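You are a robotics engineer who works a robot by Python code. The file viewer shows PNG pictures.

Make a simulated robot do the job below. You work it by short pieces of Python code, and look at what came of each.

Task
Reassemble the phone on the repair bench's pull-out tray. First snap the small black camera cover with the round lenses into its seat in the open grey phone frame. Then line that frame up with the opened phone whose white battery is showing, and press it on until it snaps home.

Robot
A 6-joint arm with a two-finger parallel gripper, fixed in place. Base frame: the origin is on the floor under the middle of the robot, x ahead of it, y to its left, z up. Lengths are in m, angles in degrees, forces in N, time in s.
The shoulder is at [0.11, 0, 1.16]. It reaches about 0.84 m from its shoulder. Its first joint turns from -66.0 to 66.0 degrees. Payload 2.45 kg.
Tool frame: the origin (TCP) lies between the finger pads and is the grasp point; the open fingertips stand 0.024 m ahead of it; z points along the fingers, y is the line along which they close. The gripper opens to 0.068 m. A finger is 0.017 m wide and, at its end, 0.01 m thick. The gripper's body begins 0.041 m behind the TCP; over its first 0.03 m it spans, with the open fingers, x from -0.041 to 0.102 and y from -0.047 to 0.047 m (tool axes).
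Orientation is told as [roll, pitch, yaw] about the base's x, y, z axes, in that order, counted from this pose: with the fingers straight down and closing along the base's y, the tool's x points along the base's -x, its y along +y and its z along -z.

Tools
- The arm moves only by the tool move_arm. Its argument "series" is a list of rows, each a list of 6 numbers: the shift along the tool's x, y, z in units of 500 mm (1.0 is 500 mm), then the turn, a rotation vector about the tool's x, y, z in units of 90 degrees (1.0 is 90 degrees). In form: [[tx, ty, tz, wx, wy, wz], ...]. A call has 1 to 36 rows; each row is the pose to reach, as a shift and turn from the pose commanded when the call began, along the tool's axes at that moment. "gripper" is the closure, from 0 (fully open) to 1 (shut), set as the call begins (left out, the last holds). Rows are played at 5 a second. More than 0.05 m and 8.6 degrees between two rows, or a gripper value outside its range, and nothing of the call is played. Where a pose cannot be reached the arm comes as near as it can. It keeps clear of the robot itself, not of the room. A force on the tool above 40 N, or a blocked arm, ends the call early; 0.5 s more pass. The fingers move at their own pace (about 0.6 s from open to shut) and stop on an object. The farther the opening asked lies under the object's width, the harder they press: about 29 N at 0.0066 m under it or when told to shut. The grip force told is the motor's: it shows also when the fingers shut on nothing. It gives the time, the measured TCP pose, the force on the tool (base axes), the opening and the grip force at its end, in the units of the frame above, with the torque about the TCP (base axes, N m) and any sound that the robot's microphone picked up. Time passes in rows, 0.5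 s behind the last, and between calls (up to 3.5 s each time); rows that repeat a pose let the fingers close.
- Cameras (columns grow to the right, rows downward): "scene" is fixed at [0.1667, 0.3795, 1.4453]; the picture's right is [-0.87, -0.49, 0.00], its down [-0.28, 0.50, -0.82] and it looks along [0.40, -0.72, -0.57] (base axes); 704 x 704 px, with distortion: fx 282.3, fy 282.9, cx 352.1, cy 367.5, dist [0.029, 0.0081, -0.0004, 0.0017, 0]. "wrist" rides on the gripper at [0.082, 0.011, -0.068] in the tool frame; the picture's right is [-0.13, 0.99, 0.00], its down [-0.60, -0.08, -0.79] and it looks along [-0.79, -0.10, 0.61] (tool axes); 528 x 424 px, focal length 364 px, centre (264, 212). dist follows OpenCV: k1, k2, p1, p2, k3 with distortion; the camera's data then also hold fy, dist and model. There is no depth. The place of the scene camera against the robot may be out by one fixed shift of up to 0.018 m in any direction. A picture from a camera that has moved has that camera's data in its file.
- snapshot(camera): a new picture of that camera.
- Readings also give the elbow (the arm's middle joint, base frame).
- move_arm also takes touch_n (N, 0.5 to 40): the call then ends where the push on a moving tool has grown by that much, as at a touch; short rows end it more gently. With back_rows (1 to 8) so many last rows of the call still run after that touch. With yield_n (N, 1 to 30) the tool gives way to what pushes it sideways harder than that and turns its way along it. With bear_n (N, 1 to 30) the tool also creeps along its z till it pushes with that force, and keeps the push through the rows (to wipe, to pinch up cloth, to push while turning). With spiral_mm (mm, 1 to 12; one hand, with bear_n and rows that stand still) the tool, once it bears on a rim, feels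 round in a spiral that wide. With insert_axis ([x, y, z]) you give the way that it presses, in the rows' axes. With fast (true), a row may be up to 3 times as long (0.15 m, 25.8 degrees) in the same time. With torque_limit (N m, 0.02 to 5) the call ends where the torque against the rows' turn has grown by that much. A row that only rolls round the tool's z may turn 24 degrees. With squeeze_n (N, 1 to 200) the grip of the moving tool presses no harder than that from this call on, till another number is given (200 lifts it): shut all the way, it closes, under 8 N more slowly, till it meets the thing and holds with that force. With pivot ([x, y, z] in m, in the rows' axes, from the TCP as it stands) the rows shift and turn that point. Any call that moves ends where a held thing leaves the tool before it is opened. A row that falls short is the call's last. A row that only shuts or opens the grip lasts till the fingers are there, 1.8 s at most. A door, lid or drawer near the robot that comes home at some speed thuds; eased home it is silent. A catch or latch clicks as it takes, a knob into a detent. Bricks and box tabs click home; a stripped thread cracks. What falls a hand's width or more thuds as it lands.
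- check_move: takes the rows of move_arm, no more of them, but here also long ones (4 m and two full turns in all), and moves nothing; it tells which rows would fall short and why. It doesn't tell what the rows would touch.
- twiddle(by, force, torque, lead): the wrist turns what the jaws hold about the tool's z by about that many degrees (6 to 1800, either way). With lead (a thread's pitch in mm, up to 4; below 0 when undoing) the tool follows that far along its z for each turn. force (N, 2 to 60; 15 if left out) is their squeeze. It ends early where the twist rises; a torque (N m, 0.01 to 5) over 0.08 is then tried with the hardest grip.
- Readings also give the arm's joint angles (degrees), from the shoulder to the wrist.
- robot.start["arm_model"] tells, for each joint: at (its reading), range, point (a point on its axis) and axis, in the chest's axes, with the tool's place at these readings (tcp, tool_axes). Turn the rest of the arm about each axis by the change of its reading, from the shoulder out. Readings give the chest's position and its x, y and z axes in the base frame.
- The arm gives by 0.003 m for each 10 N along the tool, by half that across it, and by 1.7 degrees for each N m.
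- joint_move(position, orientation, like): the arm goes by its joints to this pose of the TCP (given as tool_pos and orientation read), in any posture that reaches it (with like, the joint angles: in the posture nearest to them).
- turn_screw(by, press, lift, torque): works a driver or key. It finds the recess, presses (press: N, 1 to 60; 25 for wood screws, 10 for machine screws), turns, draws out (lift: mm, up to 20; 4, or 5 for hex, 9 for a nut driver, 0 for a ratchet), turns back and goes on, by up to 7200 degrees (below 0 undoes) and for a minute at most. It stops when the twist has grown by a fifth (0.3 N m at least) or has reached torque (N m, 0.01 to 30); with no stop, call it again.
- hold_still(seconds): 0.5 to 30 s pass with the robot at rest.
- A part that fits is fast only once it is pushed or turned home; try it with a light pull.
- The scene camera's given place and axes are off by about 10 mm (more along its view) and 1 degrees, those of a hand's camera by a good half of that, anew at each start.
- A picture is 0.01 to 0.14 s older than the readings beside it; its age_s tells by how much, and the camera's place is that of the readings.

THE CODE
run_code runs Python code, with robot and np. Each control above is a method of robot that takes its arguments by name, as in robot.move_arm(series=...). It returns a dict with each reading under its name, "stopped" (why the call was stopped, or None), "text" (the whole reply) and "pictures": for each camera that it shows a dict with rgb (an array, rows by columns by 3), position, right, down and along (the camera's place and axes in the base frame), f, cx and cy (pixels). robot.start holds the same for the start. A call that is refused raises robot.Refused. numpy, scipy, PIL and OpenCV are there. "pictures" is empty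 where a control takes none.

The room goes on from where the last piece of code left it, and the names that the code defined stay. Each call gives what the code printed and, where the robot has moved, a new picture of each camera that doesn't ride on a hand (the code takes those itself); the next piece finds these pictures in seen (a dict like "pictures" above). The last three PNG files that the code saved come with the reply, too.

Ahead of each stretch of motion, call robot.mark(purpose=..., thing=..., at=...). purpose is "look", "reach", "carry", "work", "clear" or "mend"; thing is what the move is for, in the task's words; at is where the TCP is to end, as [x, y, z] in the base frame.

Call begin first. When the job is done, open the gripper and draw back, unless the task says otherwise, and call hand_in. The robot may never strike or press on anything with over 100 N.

Request:
begin()

```text
The code runs in /workdir/runs/start0.
t: 0.0
tool_pos: [0.324, -0.245, 0.9842]
orientation: [0.0, 0.0, 0.0]
contact_force: [-0.7, 0.2, 0.4]
ft_torque: [-0.02, 0.0, 0.02]
finger_gap: 0.0678
grasp_force: 0.1
joint angles: [48.9, 19.8, 0.0, 131.4, 0.0, 28.8, -48.9]
elbow: [0.2021, -0.1019, 1.4471]
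chest position: [0.1101, 0.0004, 1.1608]
chest axes: [[1.0, 0.0, 0.0], [0.0, 1.0, 0.0], [0.0, 0.0, 1.0]]
at 0 s; pictures: scene
```

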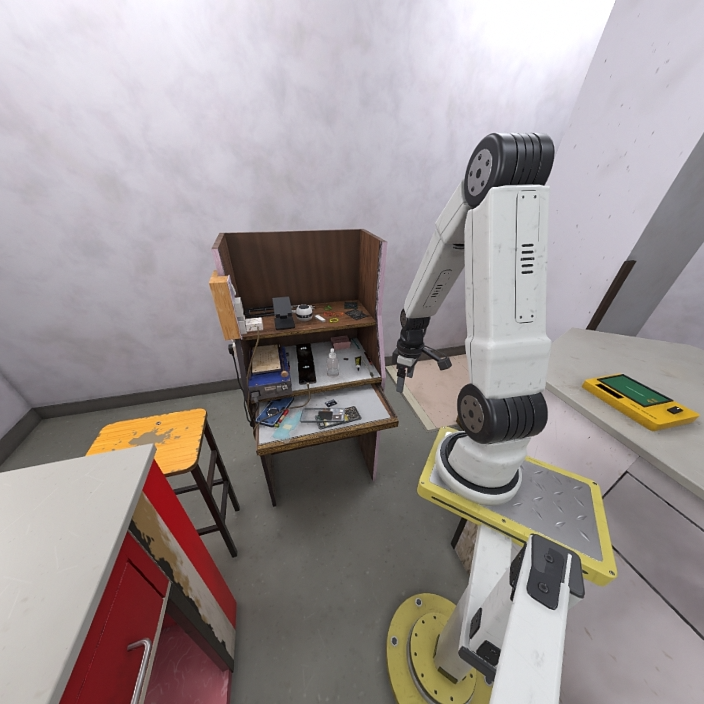

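```python
import numpy as np, cv2
from PIL import Image
print({k:v for k,v in robot.start.items() if k!='pictures'})
for n,p in robot.start['pictures'].items():
    print(n,{k:v for k,v in p.items() if k!='rgb'})
s=robot.snapshot(camera='scene')
print(s.keys())
p=s['pictures']['scene']
im=Image.fromarray(p['rgb'])
im.crop((230,320,420,470)).resize((1330,1050),Image.LANCZOS).save('a.png')
w=robot.snapshot(camera='wrist')['pictures']['wrist']
print({k:v for k,v in w.items() if k!='rgb'})
Image.fromarray(w['rgb']).resize((1056,848),Image.LANCZOS).save('w.png')
```

```text
{'stopped': None, 'text': 't: 0.0\ntool_pos: [0.324, -0.245, 0.9842]\norientation: [0.0, 0.0, 0.0]\ncontact_force: [-0.7, 0.2, 0.4]\nft_torque: [-0.02, 0.0, 0.02]\nfinger_gap: 0.0678\ngrasp_force: 0.1\njoint angles: [48.9, 19.8, 0.0, 131.4, 0.0, 28.8, -48.9]\nelbow: [0.2021, -0.1019, 1.4471]\nchest position: [0.1101, 0.0004, 1.1608]\nchest axes: [[1.0, 0.0, 0.0], [0.0, 1.0, 0.0], [0.0, 0.0, 1.0]]', 't': 0.0, 'tool_pos': [0.324, -0.245, 0.9842], 'orientation': [0.0, 0.0, 0.0], 'contact_force': [-0.7, 0.2, 0.4], 'ft_torque': [-0.02, 0.0, 0.02], 'finger_gap': 0.0678, 'grasp_force': 0.1, 'joint angles': [48.9, 19.8, 0.0, 131.4, 0.0, 28.8, -48.9], 'elbow': [0.2021, -0.1019, 1.4471], 'chest position': [0.1101, 0.0004, 1.1608], 'chest axes': [[1.0, 0.0, 0.0], [0.0, 1.0, 0.0], [0.0, 0.0, 1.0]], 'arm_model': {'at': [48.86, 19.82, 0.0, 131.36, -0.01, 28.82, -48.85], 'range': [[-64.0, 64.0], [-18.0, 155.0], [0.0, 0.0], [2.0, 147.0], [-164.0, 164.0], [-115.0, 115.0], [-172.0, 172.0]], 'point': [[0.0, 0.0, -0.118], [0.0, 0.0, 0.0], [0.0212, -0.0243, 0.0894], [0.0884, -0.1012, 0.2883], [0.1398, -0.16, 0.2059], [0.2138, -0.2447, 0.0014], [0.2138, -0.2447, -0.0646]], 'axis': [[0.0, 0.0, -1.0], [0.7531, 0.6579, 0.0], [0.0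, 0.0, 0.0], [0.7531, 0.6579, 0.0], [0.3171, -0.363, -0.8762], [0.753, 0.658, -0.0001], [-0.0001, 0.0, -1.0]], 'slides': [False, False, False, False, False, False, False], 'tcp': [0.2138, -0.2447, -0.1756], 'tool_axes': [[-1.0, 0.0, 0.0001], [0.0, 1.0, 0.0], [-0.0001, 0.0, -1.0]]}}
scene {'position': array([0.1667, 0.3795, 1.4453]), 'right': array([-0.8708, -0.4916,  0.    ]), 'down': array([-0.2805,  0.4969, -0.8212]), 'along': array([ 0.4037, -0.7151, -0.5706]), 'f': 282.3, 'cx': 352.1, 'cy': 367.5, 'fy': 282.9, 'dist': array([ 0.029 ,  0.0081, -0.0004,  0.0017,  0.    ]), 'model': 'radial', 'age_s': 0.079}
wrist {'position': array([ 0.2399, -0.2331,  1.0526]), 'right': array([ 1.289e-01,  9.916e-01, -4.000e-04]), 'down': array([ 0.6046, -0.0783,  0.7926]), 'along': array([ 0.786 , -0.1025, -0.6097]), 'f': 363.6, 'cx': 264.0, 'cy': 212.0, 'age_s': 0.074}
dict_keys(['stopped', 'text', 'taken', 'pictures'])
{'position': array([ 0.2399, -0.2331,  1.0526]), 'right': array([ 1.289e-01,  9.916e-01, -4.000e-04]), 'down': array([ 0.6046, -0.0783,  0.7926]), 'along': array([ 0.786 , -0.1025, -0.6097]), 'f': 363.6, 'cx': 264.0, 'cy': 212.0, 'age_s': 0.074}
at 0 s; pictures: a.png, w.png
```

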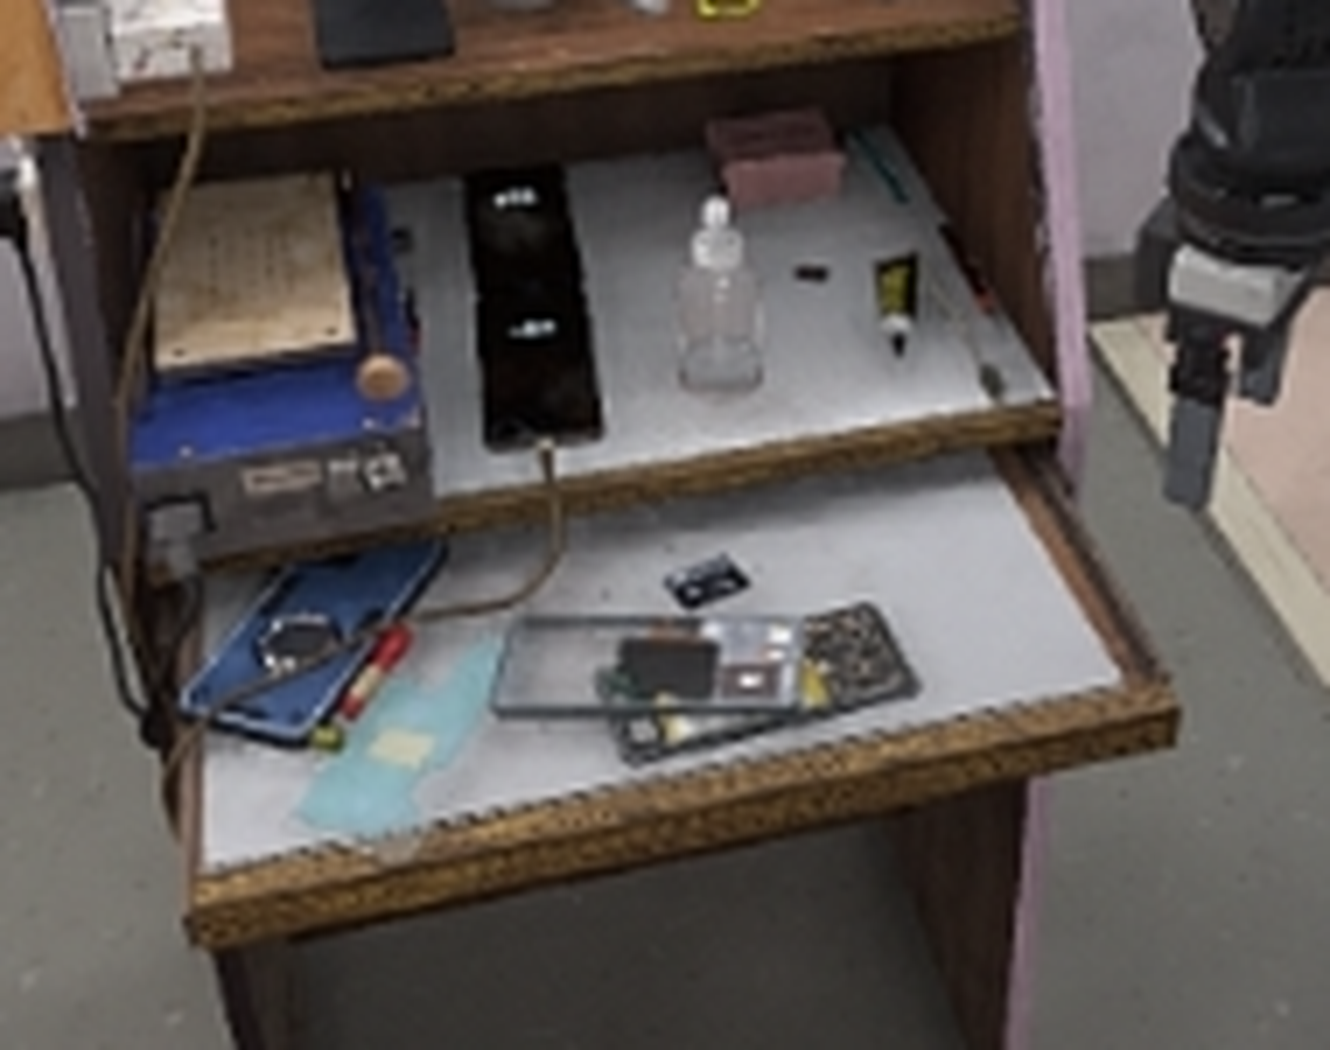

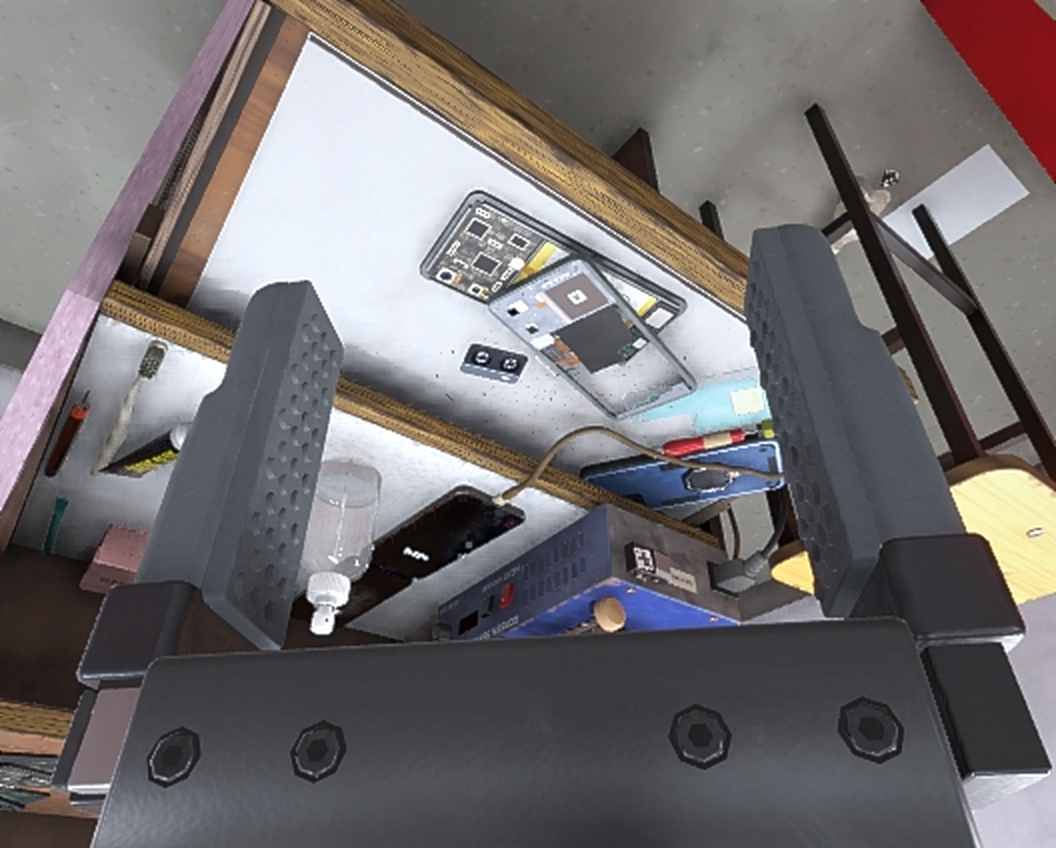

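```python
S0=p; W0=w
def crop(pic,box,sc,name,rot=False):
    a=pic['rgb'] if isinstance(pic,dict) else pic
    im=Image.fromarray(a).crop(box); im=im.resize((im.width*sc,im.height*sc),Image.BICUBIC)
    if rot: im=im.rotate(180)
    im.save(name)
crop(W0,(195,80,365,225),7,'w.png')
crop(S0,(290,390,370,440),14,'a.png')
def ray(pic,u,v):
    fx=pic['f']; fy=pic.get('fy',fx)
    if 'dist' in pic:
        K=np.array([[fx,0,pic['cx']],[0,fy,pic['cy']],[0,0,1]])
        x,y=cv2.undistortPoints(np.array([[[u,v]]],float),K,np.array(pic['dist'],float))[0,0]
    else: x,y=(u-pic['cx'])/fx,(v-pic['cy'])/fy
    d=np.array(pic['along'])+x*np.array(pic['right'])+y*np.array(pic['down'])
    return np.array(pic['position']),d/np.linalg.norm(d)
def tri(rs):
    A=np.zeros((3,3));b=np.zeros(3)
    for o,d in rs:
        M=np.eye(3)-np.outer(d,d);A+=M;b+=M@o
    X=np.linalg.solve(A,b)
    return X,[np.linalg.norm(np.cross(X-o,d)) for o,d in rs]
def onz(pic,u,v,z):
    o,d=ray(pic,u,v); return o+d*(z-o[2])/d[2]
np.set_printoptions(precision=4,suppress=True)
def sc(u,v): return (230+u/7,320+v/7)
for n,a,b in [('cover',(707,581),(495,362)),('tray corner',(1122,682),(310,33)),('phone c1',(918,690),(474,191)),('phone c2',(873,603),(420,272)),('frame c',(495,712),(697,388)),('frame c2',(520,620),(618,419)),('bottle top',(716,200),(322,630)),('plug',(545,447),(503,499))]:
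    print(n,tri([ray(S0,*sc(*a)),ray(W0,b[0]/2,b[1]/2)]))
```

```text
cover (array([ 0.6529, -0.3147,  0.678 ]), [np.float64(0.007304740327924698), np.float64(0.0073047403279248085)])
tray corner (array([ 0.4112, -0.3698,  0.6662]), [np.float64(0.012844860273948053), np.float64(0.012844860273948065)])
phone c1 (array([ 0.5067, -0.3026,  0.673 ]), [np.float64(0.00913447588982344), np.float64(0.009134475889823204)])
phone c2 (array([ 0.5637, -0.3516,  0.672 ]), [np.float64(0.007609236226262017), np.float64(0.00760923622626196)])
frame c (array([ 0.6834, -0.1618,  0.6947]), [np.float64(0.006847754371960426), np.float64(0.006847754371960271)])
frame c2 (array([ 0.7149, -0.2234,  0.6943]), [np.float64(0.006817072661140261), np.float64(0.006817072661140073)])
bottle top (array([ 0.7267, -0.4473,  0.8486]), [np.float64(0.00046844353543857355), np.float64(0.0004684435354385402)])
plug (array([ 0.7734, -0.3263,  0.7237]), [np.float64(0.00459515695929587), np.float64(0.004595156959295823)])
at 0 s; pictures: w.png, a.png
```

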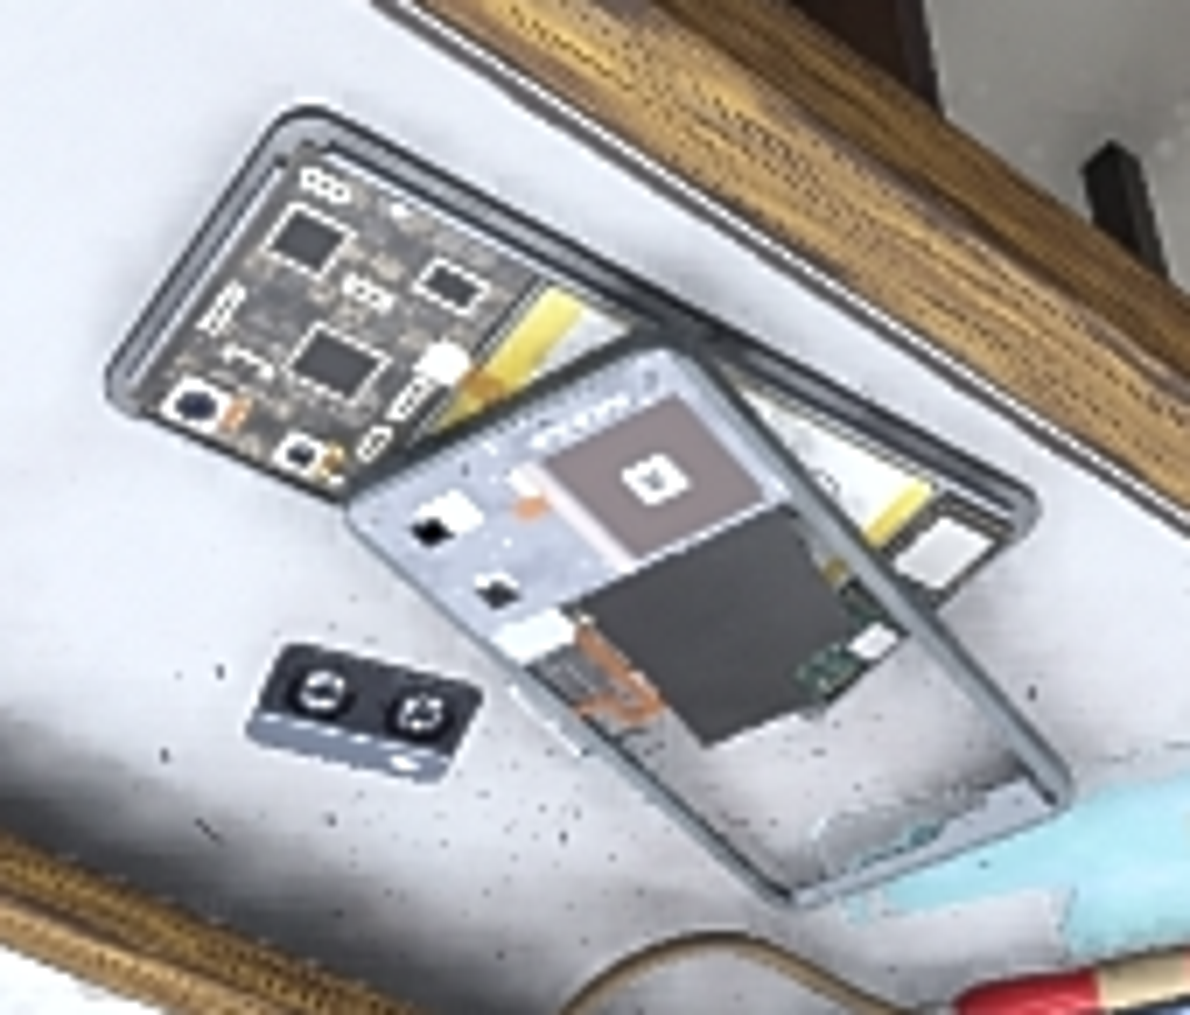

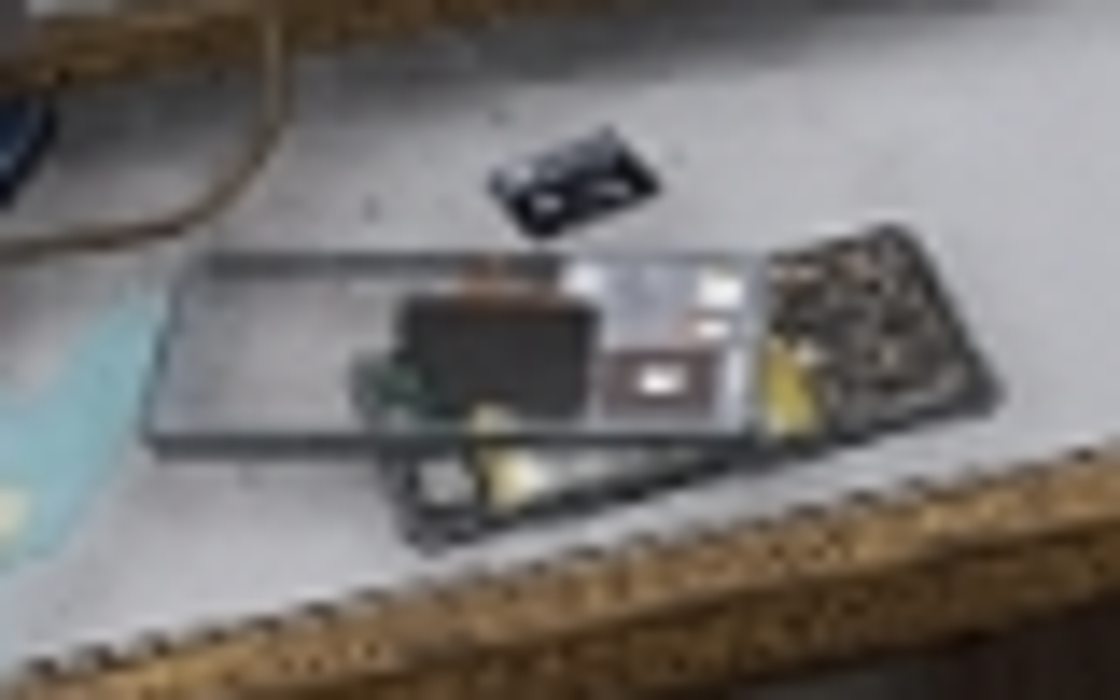

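```python
def proj(pic,P):
    P=np.asarray(P,float); d=P-np.array(pic['position'])
    z=d@np.array(pic['along']); x=(d@np.array(pic['right']))/z; y=(d@np.array(pic['down']))/z
    if 'dist' in pic:
        k1,k2,p1,p2,k3=pic['dist']; r2=x*x+y*y; f=1+k1*r2+k2*r2**2+k3*r2**3
        x,y=x*f+2*p1*x*y+p2*(r2+2*x*x), y*f+p1*(r2+2*y*y)+2*p2*x*y
    return np.stack([pic['f']*x+pic['cx'],pic.get('fy',pic['f'])*y+pic['cy']],-1)
def ortho(pic,z,c,half,n=1000,name=None,grid=0.02,ang=0):
    # picture: right = +x', up = +y'
    s=np.linspace(-half,half,n); A,B=np.meshgrid(s,-s)
    ca,sa=np.cos(np.radians(ang)),np.sin(np.radians(ang))
    X=c[0]+ca*A-sa*B; Y=c[1]+sa*A+ca*B
    uv=proj(pic,np.stack([X,Y,np.full_like(X,z)],-1)).astype(np.float32)
    o=cv2.remap(pic['rgb'],uv[...,0],uv[...,1],cv2.INTER_CUBIC)
    if grid and ang==0:
        ov=o.copy()
        for g in np.arange(np.ceil((c[0]-half)/grid),(c[0]+half)/grid)*grid:
            u=int(round((g-c[0]+half)/(2*half)*(n-1))); cv2.line(ov,(u,0),(u,n),(255,0,0),1); cv2.putText(o,'%.3f'%g,(u+2,12),0,0.4,(255,0,0),1);cv2.putText(ov,'%.3f'%g,(u+2,12),0,0.4,(255,0,0),1)
        for g in np.arange(np.ceil((c[1]-half)/grid),(c[1]+half)/grid)*grid:
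            v=int(round((c[1]+half-g)/(2*half)*(n-1))); cv2.line(ov,(0,v),(n,v),(255,0,0),1); cv2.putText(o,'%.3f'%g,(2,v-2),0,0.4,(255,0,0),1);cv2.putText(ov,'%.3f'%g,(2,v-2),0,0.4,(255,0,0),1)
        o=cv2.addWeighted(o,0.7,ov,0.3,0)
    if name: Image.fromarray(o).save(name)
    return o
ortho(W0,0.68,(0.63,-0.29),0.2,name='w.png');ortho(S0,0.68,(0.63,-0.29),0.2,name='a.png')
for n,a,b in [('desk corner top',(1060,402),(103,314)),('desk corner bottom',(1060,438),(112,282)),('tube tip',(898,355),(195,432)),('brush',(991,380),(153,358)),('knob',(380,375),(608,612)),('machine corner',(422,428),(611,579)),('red tip',(398,635),(672,448))]:
    print(n,tri([ray(S0,*sc(*a)),ray(W0,b[0]/2,b[1]/2)]))
crop(S0,(195,215,425,515),4,'b.png')
```

```text
desk corner top (array([ 0.552 , -0.5709,  0.6847]), [np.float64(0.0002356588817600723), np.float64(0.00023565888175991576)])
desk corner bottom (array([ 0.5528, -0.5778,  0.6502]), [np.float64(5.811965270240038e-05), np.float64(5.81196527024402e-05)])
tube tip (array([ 0.659 , -0.55  ,  0.7036]), [np.float64(0.005496682386765948), np.float64(0.005496682386766167)])
brush (array([ 0.5942, -0.5567,  0.6925]), [np.float64(0.002591059733139766), np.float64(0.0025910597331397747)])
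knob (array([ 0.8118, -0.2433,  0.8148]), [np.float64(0.0044498683645119745), np.float64(0.004449868364511802)])
machine corner (array([ 0.7809, -0.2374,  0.7978]), [np.float64(0.001816288620000876), np.float64(0.0018162886200007741)])
red tip (array([ 0.7628, -0.1794,  0.6951]), [np.float64(0.008431854473398491), np.float64(0.008431854473398639)])
at 0 s; pictures: w.png, a.png, b.png
```

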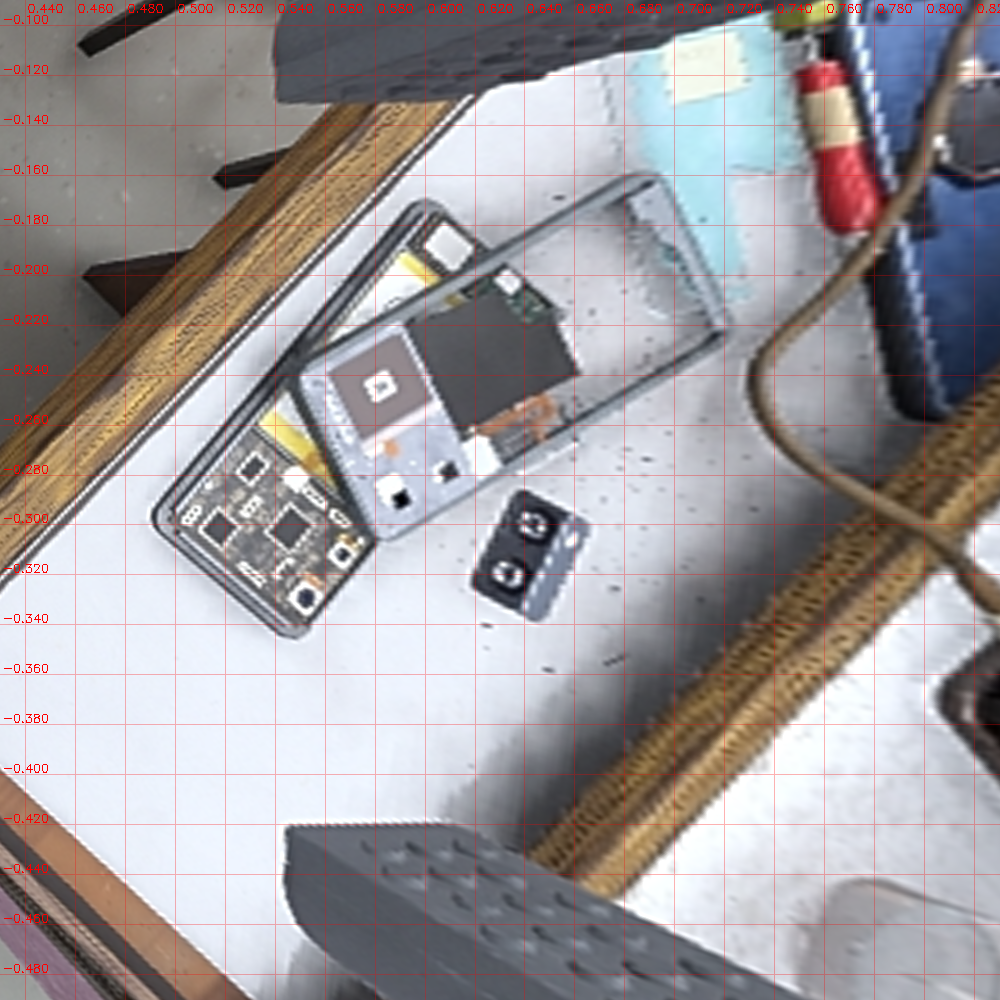

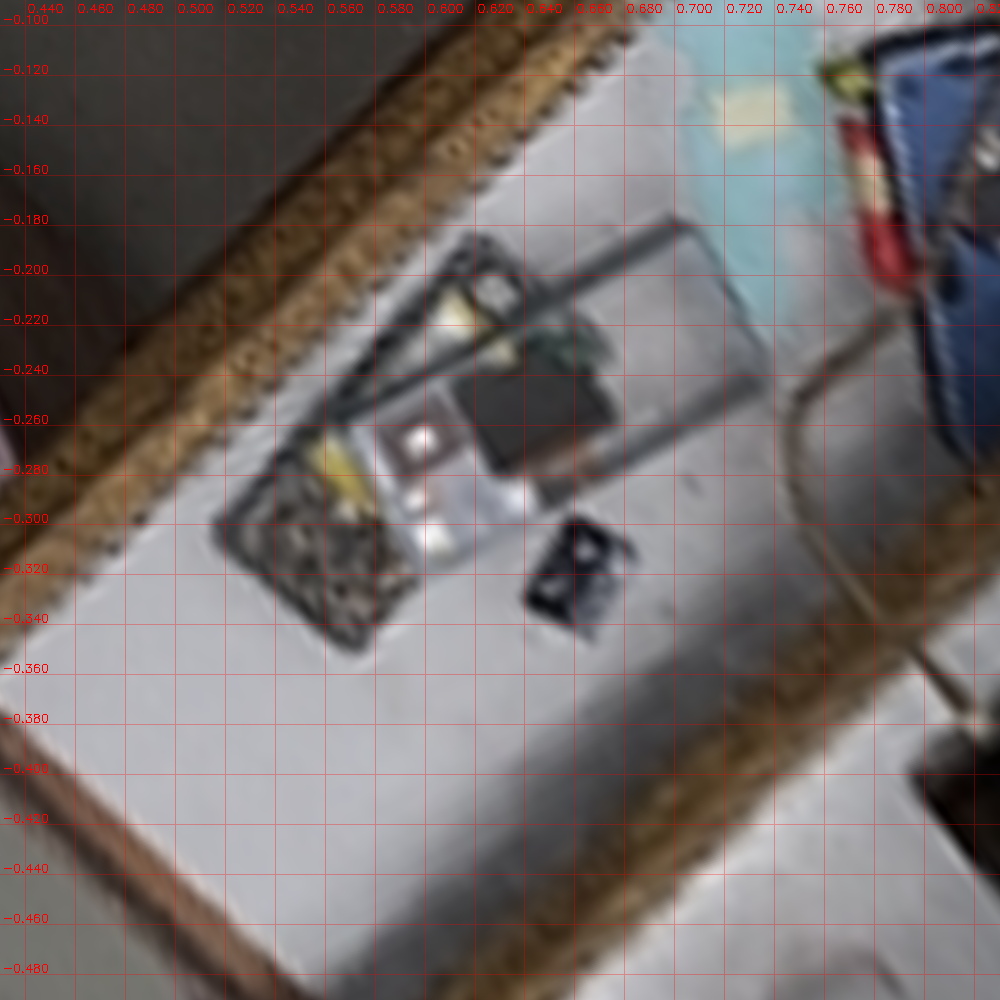

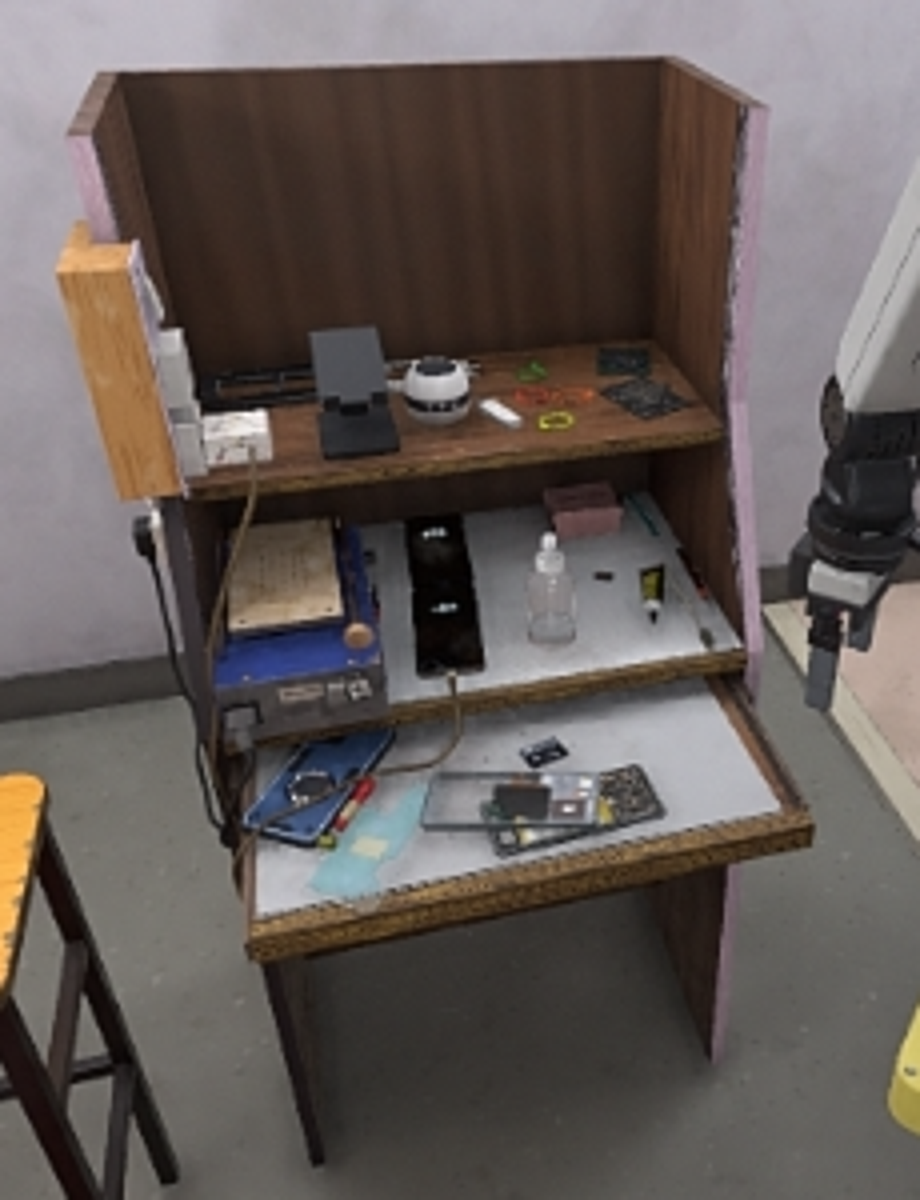

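```python
from scipy.spatial.transform import Rotation as Rot, Slerp
R0=np.diag([-1.,1,-1])
def Rm(o): return Rot.from_euler('xyz',o,degrees=True).as_matrix()@R0
def eul(R): return Rot.from_matrix(R@R0.T).as_euler('xyz',degrees=True)
cmd={'p':np.array(robot.start['tool_pos']),'R':Rm(robot.start['orientation'])}
LOG=[]; V=[dict(pic=W0,p=np.array(robot.start['tool_pos']),R=Rm(robot.start['orientation']),cp=cmd['p'].copy(),cR=cmd['R'].copy(),r=robot.start)]
def rows_for(poses):
    out=[]
    for P,R in poses:
        t=cmd['R'].T@(np.array(P)-cmd['p'])/0.5
        w_=Rot.from_matrix(cmd['R'].T@R).as_rotvec(degrees=True)/90
        out.append([float(x) for x in (*t,*w_)])
    return out
def line(P,R,step=0.03,dstep=7,p0=None,r0=None,ease=True,nmin=1):
    p0=cmd['p'] if p0 is None else np.array(p0); r0=cmd['R'] if r0 is None else r0
    P=np.array(P,float); rv=Rot.from_matrix(R@r0.T).as_rotvec()
    k=1.3 if ease else 1
    n=max(nmin,int(np.ceil(k*max(np.linalg.norm(P-p0)/step,np.degrees(np.linalg.norm(rv))/dstep))))
    s=np.arange(1,n+1)/n
    if ease: s=s-0.3*np.sin(2*np.pi*s)/(2*np.pi)
    return [(p0+(P-p0)*a,Rot.from_rotvec(rv*a).as_matrix()@r0) for a in s]
def run(poses,show=True,**kw):
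    r=robot.move_arm(series=rows_for(poses),**kw)
    if r['stopped'] or any(k in kw for k in('bear_n','yield_n')):
        cmd['p']=np.array(r['tool_pos']); cmd['R']=Rm(r['orientation'])
    else:
        cmd['p']=np.array(poses[-1][0]); cmd['R']=poses[-1][1]
    LOG.append(r)
    if show: print(r['text'],'\nstopped:',r['stopped'],'| cmd',cmd['p'],eul(cmd['R']))
    pic=r['pictures'].get('wrist') or robot.snapshot(camera='wrist')['pictures']['wrist']
    V.append(dict(pic=pic,p=np.array(r['tool_pos']),R=Rm(r['orientation']),cp=cmd['p'].copy(),cR=cmd['R'].copy(),r=r))
    return r
def showw(name='w.png',i=-1): Image.fromarray(V[i]['pic']['rgb']).resize((1320,1060),Image.BICUBIC).save(name)
ps=line([0.50,-0.25,0.84],Rm([0,0,-32]))
print(robot.check_move(series=rows_for(ps))['text'])
print(robot.check_move(series=rows_for([([0.62,-0.308,0.724],Rm([0,0,-118]))]))['text'])
print(robot.check_move(series=rows_for([([0.645,-0.313,0.704],Rm([0,0,-118]))]))['text'])
robot.mark(purpose='reach',thing='small black camera cover',at=[0.63,-0.31,0.715])
r=run(ps); showw(); print({k:v for k,v in V[-1]['pic'].items() if k!='rgb'})
```

```text
every row is in reach
every row is in reach
would fall short: row 1 (row 1: the arm is stretched; short by 0.015 m and 4.0 degrees; no clear posture reaches the last pose from here; it does with the tool turned by [-14.0, -26.0, 0.0] degrees about the base axes)
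t: 2.5
tool_pos: [0.499, -0.2492, 0.8411]
orientation: [0.3, 0.1, -32.2]
contact_force: [1.2, 0.1, 0.1]
ft_torque: [-0.01, 0.01, -0.02]
finger_gap: 0.0678
grasp_force: 0.0
joint angles: [32.7, 56.7, 0.0, 96.1, 0.5, 27.3, -1.0]
elbow: [0.3475, -0.1552, 1.3074]
joints allow a turn about the tool's z of: [170.0, -170.0]
chest position: [0.1101, 0.0004, 1.1608]
chest axes: [[1.0, 0.0, 0.0], [0.0, 1.0, 0.0], [0.0, 0.0, 1.0]] 
stopped: None | cmd [ 0.5  -0.25  0.84] [  0.   0. -32.]
{'position': array([ 0.4336, -0.1959,  0.9082]), 'right': array([0.6376, 0.7703, 0.0047]), 'down': array([ 0.4684, -0.3924,  0.7916]), 'along': array([ 0.6116, -0.5026, -0.611 ]), 'f': 363.6, 'cx': 264.0, 'cy': 212.0, 'age_s': 0.073}
at 2 s; pictures: scene, w.png
```

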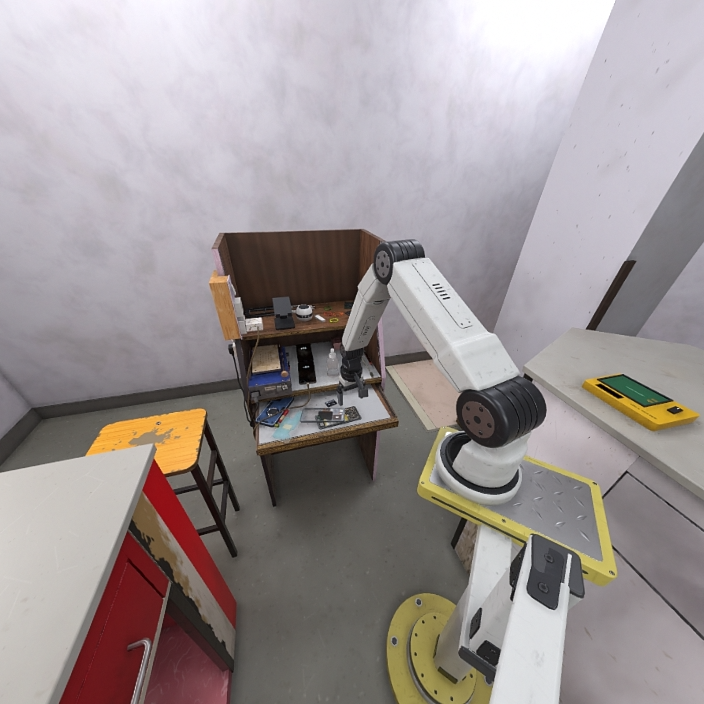

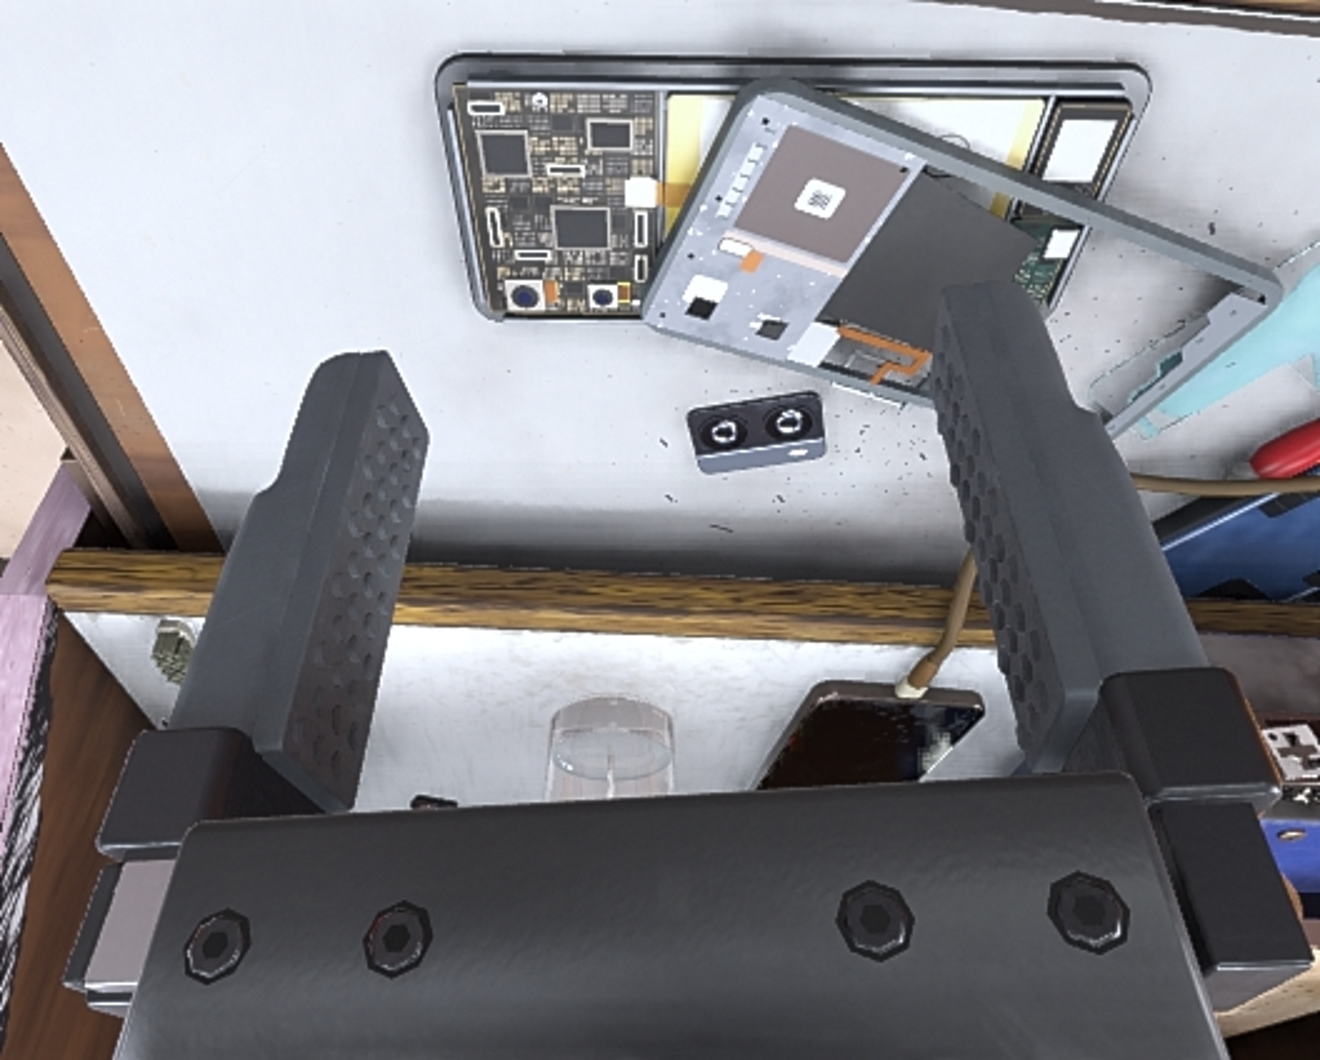

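```python
def avg(n=8,cam='wrist'):
    ps=[robot.snapshot(camera=cam)['pictures'][cam] for _ in range(n)]
    a=np.stack([q['rgb'] for q in ps]).astype(float)
    q=dict(ps[-1]); q['rgb']=a.mean(0).round().astype(np.uint8); print('noise',a.std(0).mean(), ps[0]['position'],ps[-1]['position'])
    return q
W1=avg(); V[-1]['pic0']=V[-1]['pic']; V[-1]['pic']=W1
print(np.abs(W1['rgb'].astype(float)-V[-1]['pic0']['rgb']).mean())
crop(W1,(240,70,400,200),8,'w.png')
def w0(u,v): return (195+(u+.5)/7-.5,80+(v+.5)/7-.5)
def f25(u,v): return ((u+.5)/2.5-.5,(v+.5)/2.5-.5)
for n,a,b in [('lens1',(322,691),(724,431)),('lens2',(421,713),(790,421)),('qr',(656,479),(819,199)),('cam1',(197,404),(525,296)),('cam2',(300,455),(603,296)),('chip',(337,364),(582,228)),('chip2',(307,240),(503,152)),('speck',(207,828),(721,528)),('speck2',(165,754),(671,498)),('speck3',(1031,692),(1212,229)),('orange',(529,507),(751,260)),('white',(938,555),(1084,150))]:
    print(n,tri([ray(W0,*w0(*a)),ray(W1,*f25(*b))]))
```

```text
noise 4.95941075118043 [ 0.4336 -0.1959  0.9082] [ 0.4336 -0.1959  0.9082]
1.3659888984181436
lens1 (array([ 0.611 , -0.3151,  0.7023]), [np.float64(0.0008194817888507494), np.float64(0.0008194817888506927)])
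lens2 (array([ 0.6217, -0.2966,  0.7012]), [np.float64(0.0010458970169618747), np.float64(0.001045897016961804)])
qr (array([ 0.5524, -0.244 ,  0.7134]), [np.float64(0.0009298633104796451), np.float64(0.0009298633104794176)])
cam1 (array([ 0.5307, -0.3228,  0.7065]), [np.float64(0.0007644352948536675), np.float64(0.0007644352948538798)])
cam2 (array([ 0.5445, -0.3069,  0.7063]), [np.float64(0.0005039446980783048), np.float64(0.0005039446980782502)])
chip (array([ 0.5259, -0.297 ,  0.7053]), [np.float64(0.0007082582627239542), np.float64(0.0007082582627239034)])
chip2 (array([ 0.4991, -0.2972,  0.7054]), [np.float64(0.0005303555954566261), np.float64(0.0005303555954566946)])
speck (array([ 0.6538, -0.3482,  0.6998]), [np.float64(0.0011023375333637639), np.float64(0.0011023375333637628)])
speck2 (array([ 0.6289, -0.3518,  0.6995]), [np.float64(0.0008640028041866269), np.float64(0.0008640028041865233)])
speck3 (array([ 0.6519, -0.1704,  0.6819]), [np.float64(0.0010161972059090124), np.float64(0.001016197205908931)])
orange (array([ 0.557 , -0.267 ,  0.7122]), [np.float64(0.0006268707315804586), np.float64(0.0006268707315805859)])
white (array([ 0.5952, -0.1912,  0.6949]), [np.float64(5.2209384921231805e-05), np.float64(5.220938492119934e-05)])
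at 2 s; pictures: w.png
```

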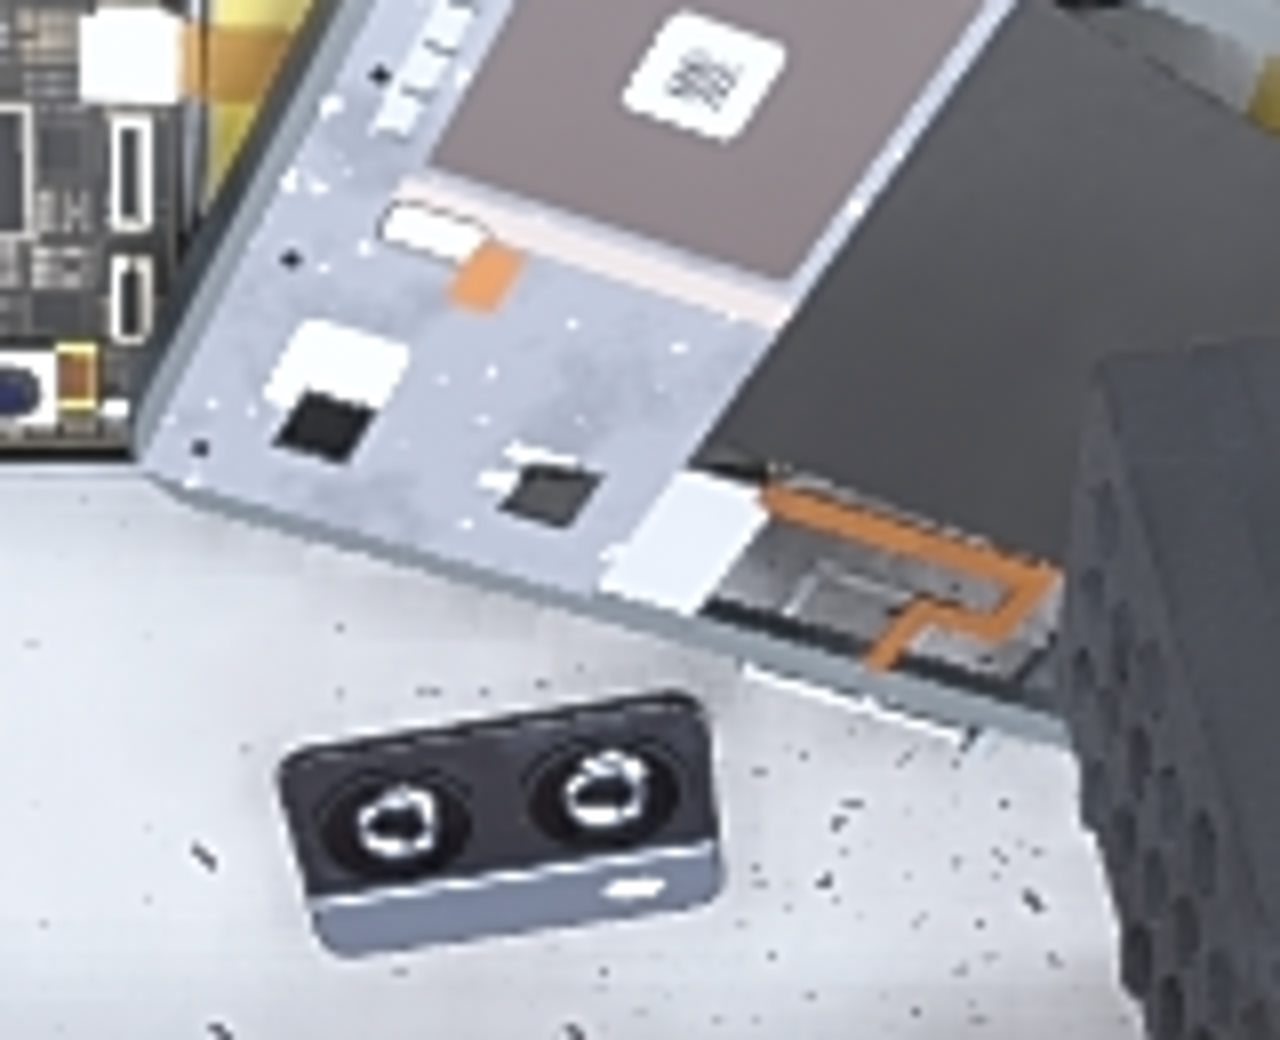

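```python
ortho(W1,0.712,(0.59,-0.26),0.11,n=1100,name='w.png',grid=0.01);ortho(W1,0.702,(0.62,-0.308),0.04,n=800,name='a.png',grid=0.01)
```

```text
at 2 s; pictures: w.png, a.png
```

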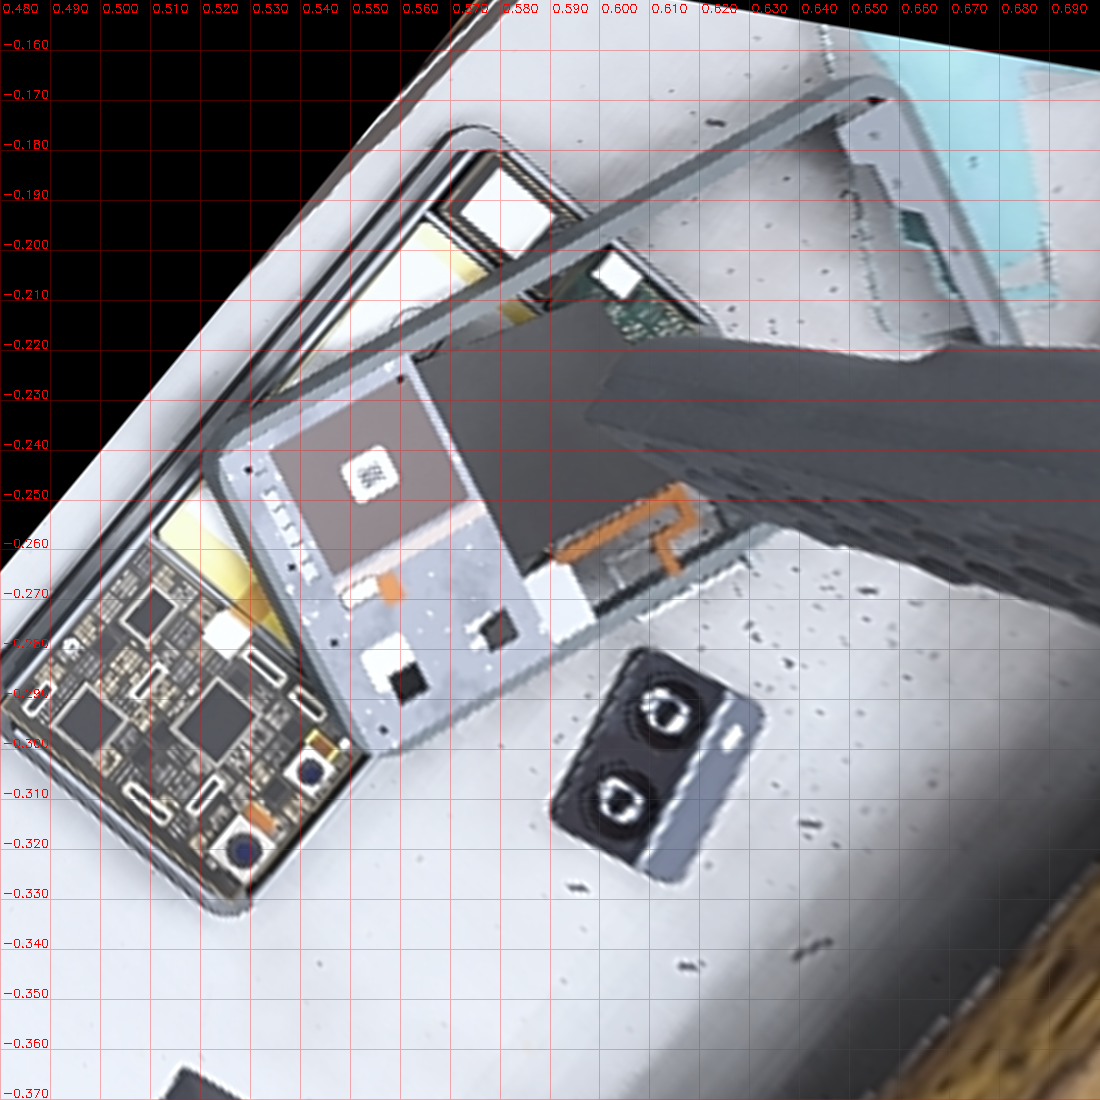

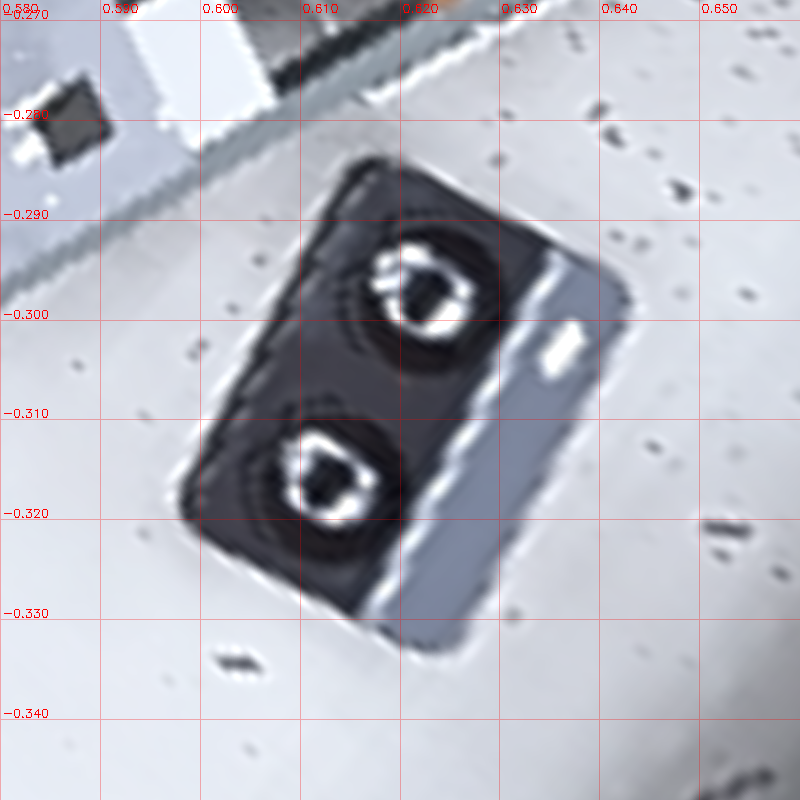

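```python
ps=line([0.565,-0.272,0.775],Rm([0,0,-72]))
r=run(ps)
def fresh(n=8):
    q=avg(n); V[-1]['pic0']=V[-1]['pic']; V[-1]['pic']=q; return q
W2=fresh(); showw()
```

```text
t: 4.6
tool_pos: [0.5639, -0.2694, 0.7758]
orientation: [-0.1, 0.1, -71.9]
contact_force: [-0.7, -0.5, -0.6]
ft_torque: [-0.03, 0.0, -0.01]
finger_gap: 0.0678
grasp_force: 0.2
joint angles: [30.7, 73.9, 0.0, 71.8, -0.1, 34.3, 41.3]
elbow: [0.3803, -0.1575, 1.2229]
joints allow a turn about the tool's z of: [130.0, -210.0]
chest position: [0.1101, 0.0004, 1.1608]
chest axes: [[1.0, 0.0, 0.0], [0.0, 1.0, 0.0], [0.0, 0.0, 1.0]] 
stopped: None | cmd [ 0.565 -0.272  0.775] [  0.   0. -72.]
noise 6.880367271091589 [ 0.5487 -0.188   0.8425] [ 0.5487 -0.188   0.8425]
at 5 s; pictures: scene, w.png
```

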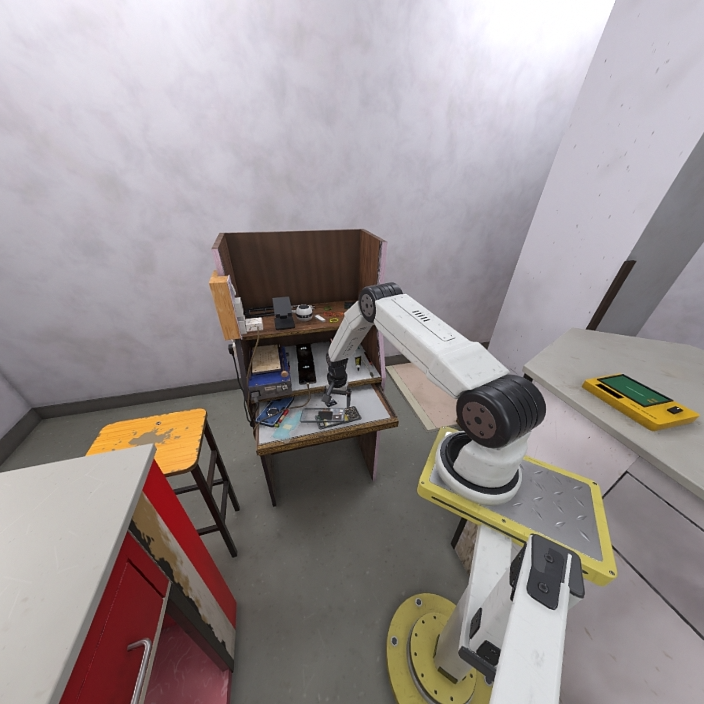

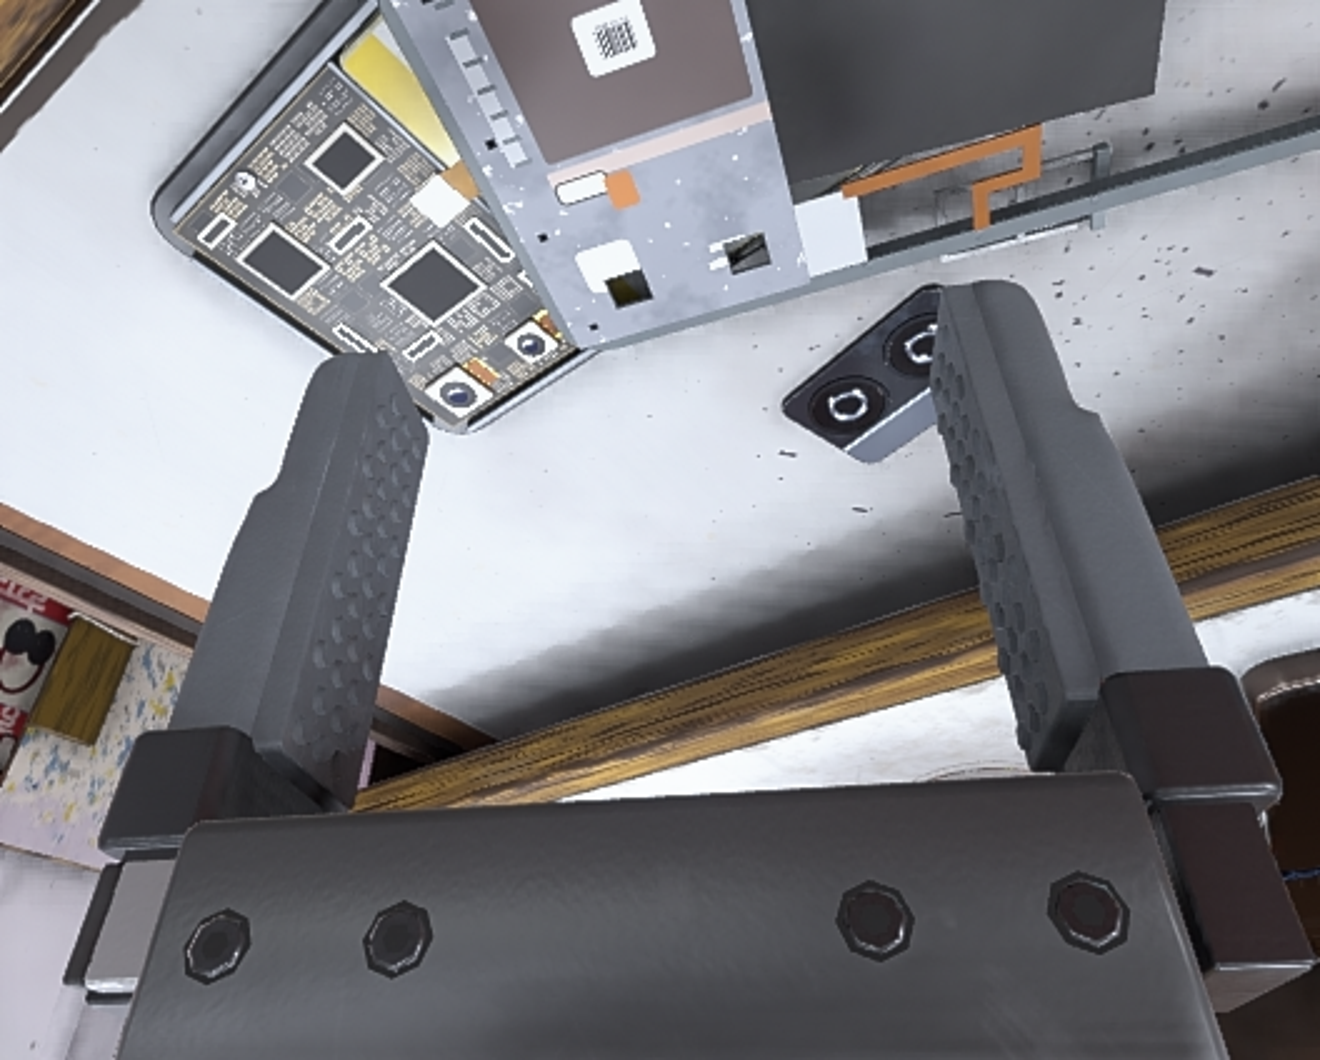

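```python
crop(W2,(170,0,370,160),7,'w.png')
crop(W2,(290,20,490,220),6,'a.png')
crop(W2,(50,0,250,190),6,'b.png')
```

```text
at 5 s; pictures: w.png, a.png, b.png
```

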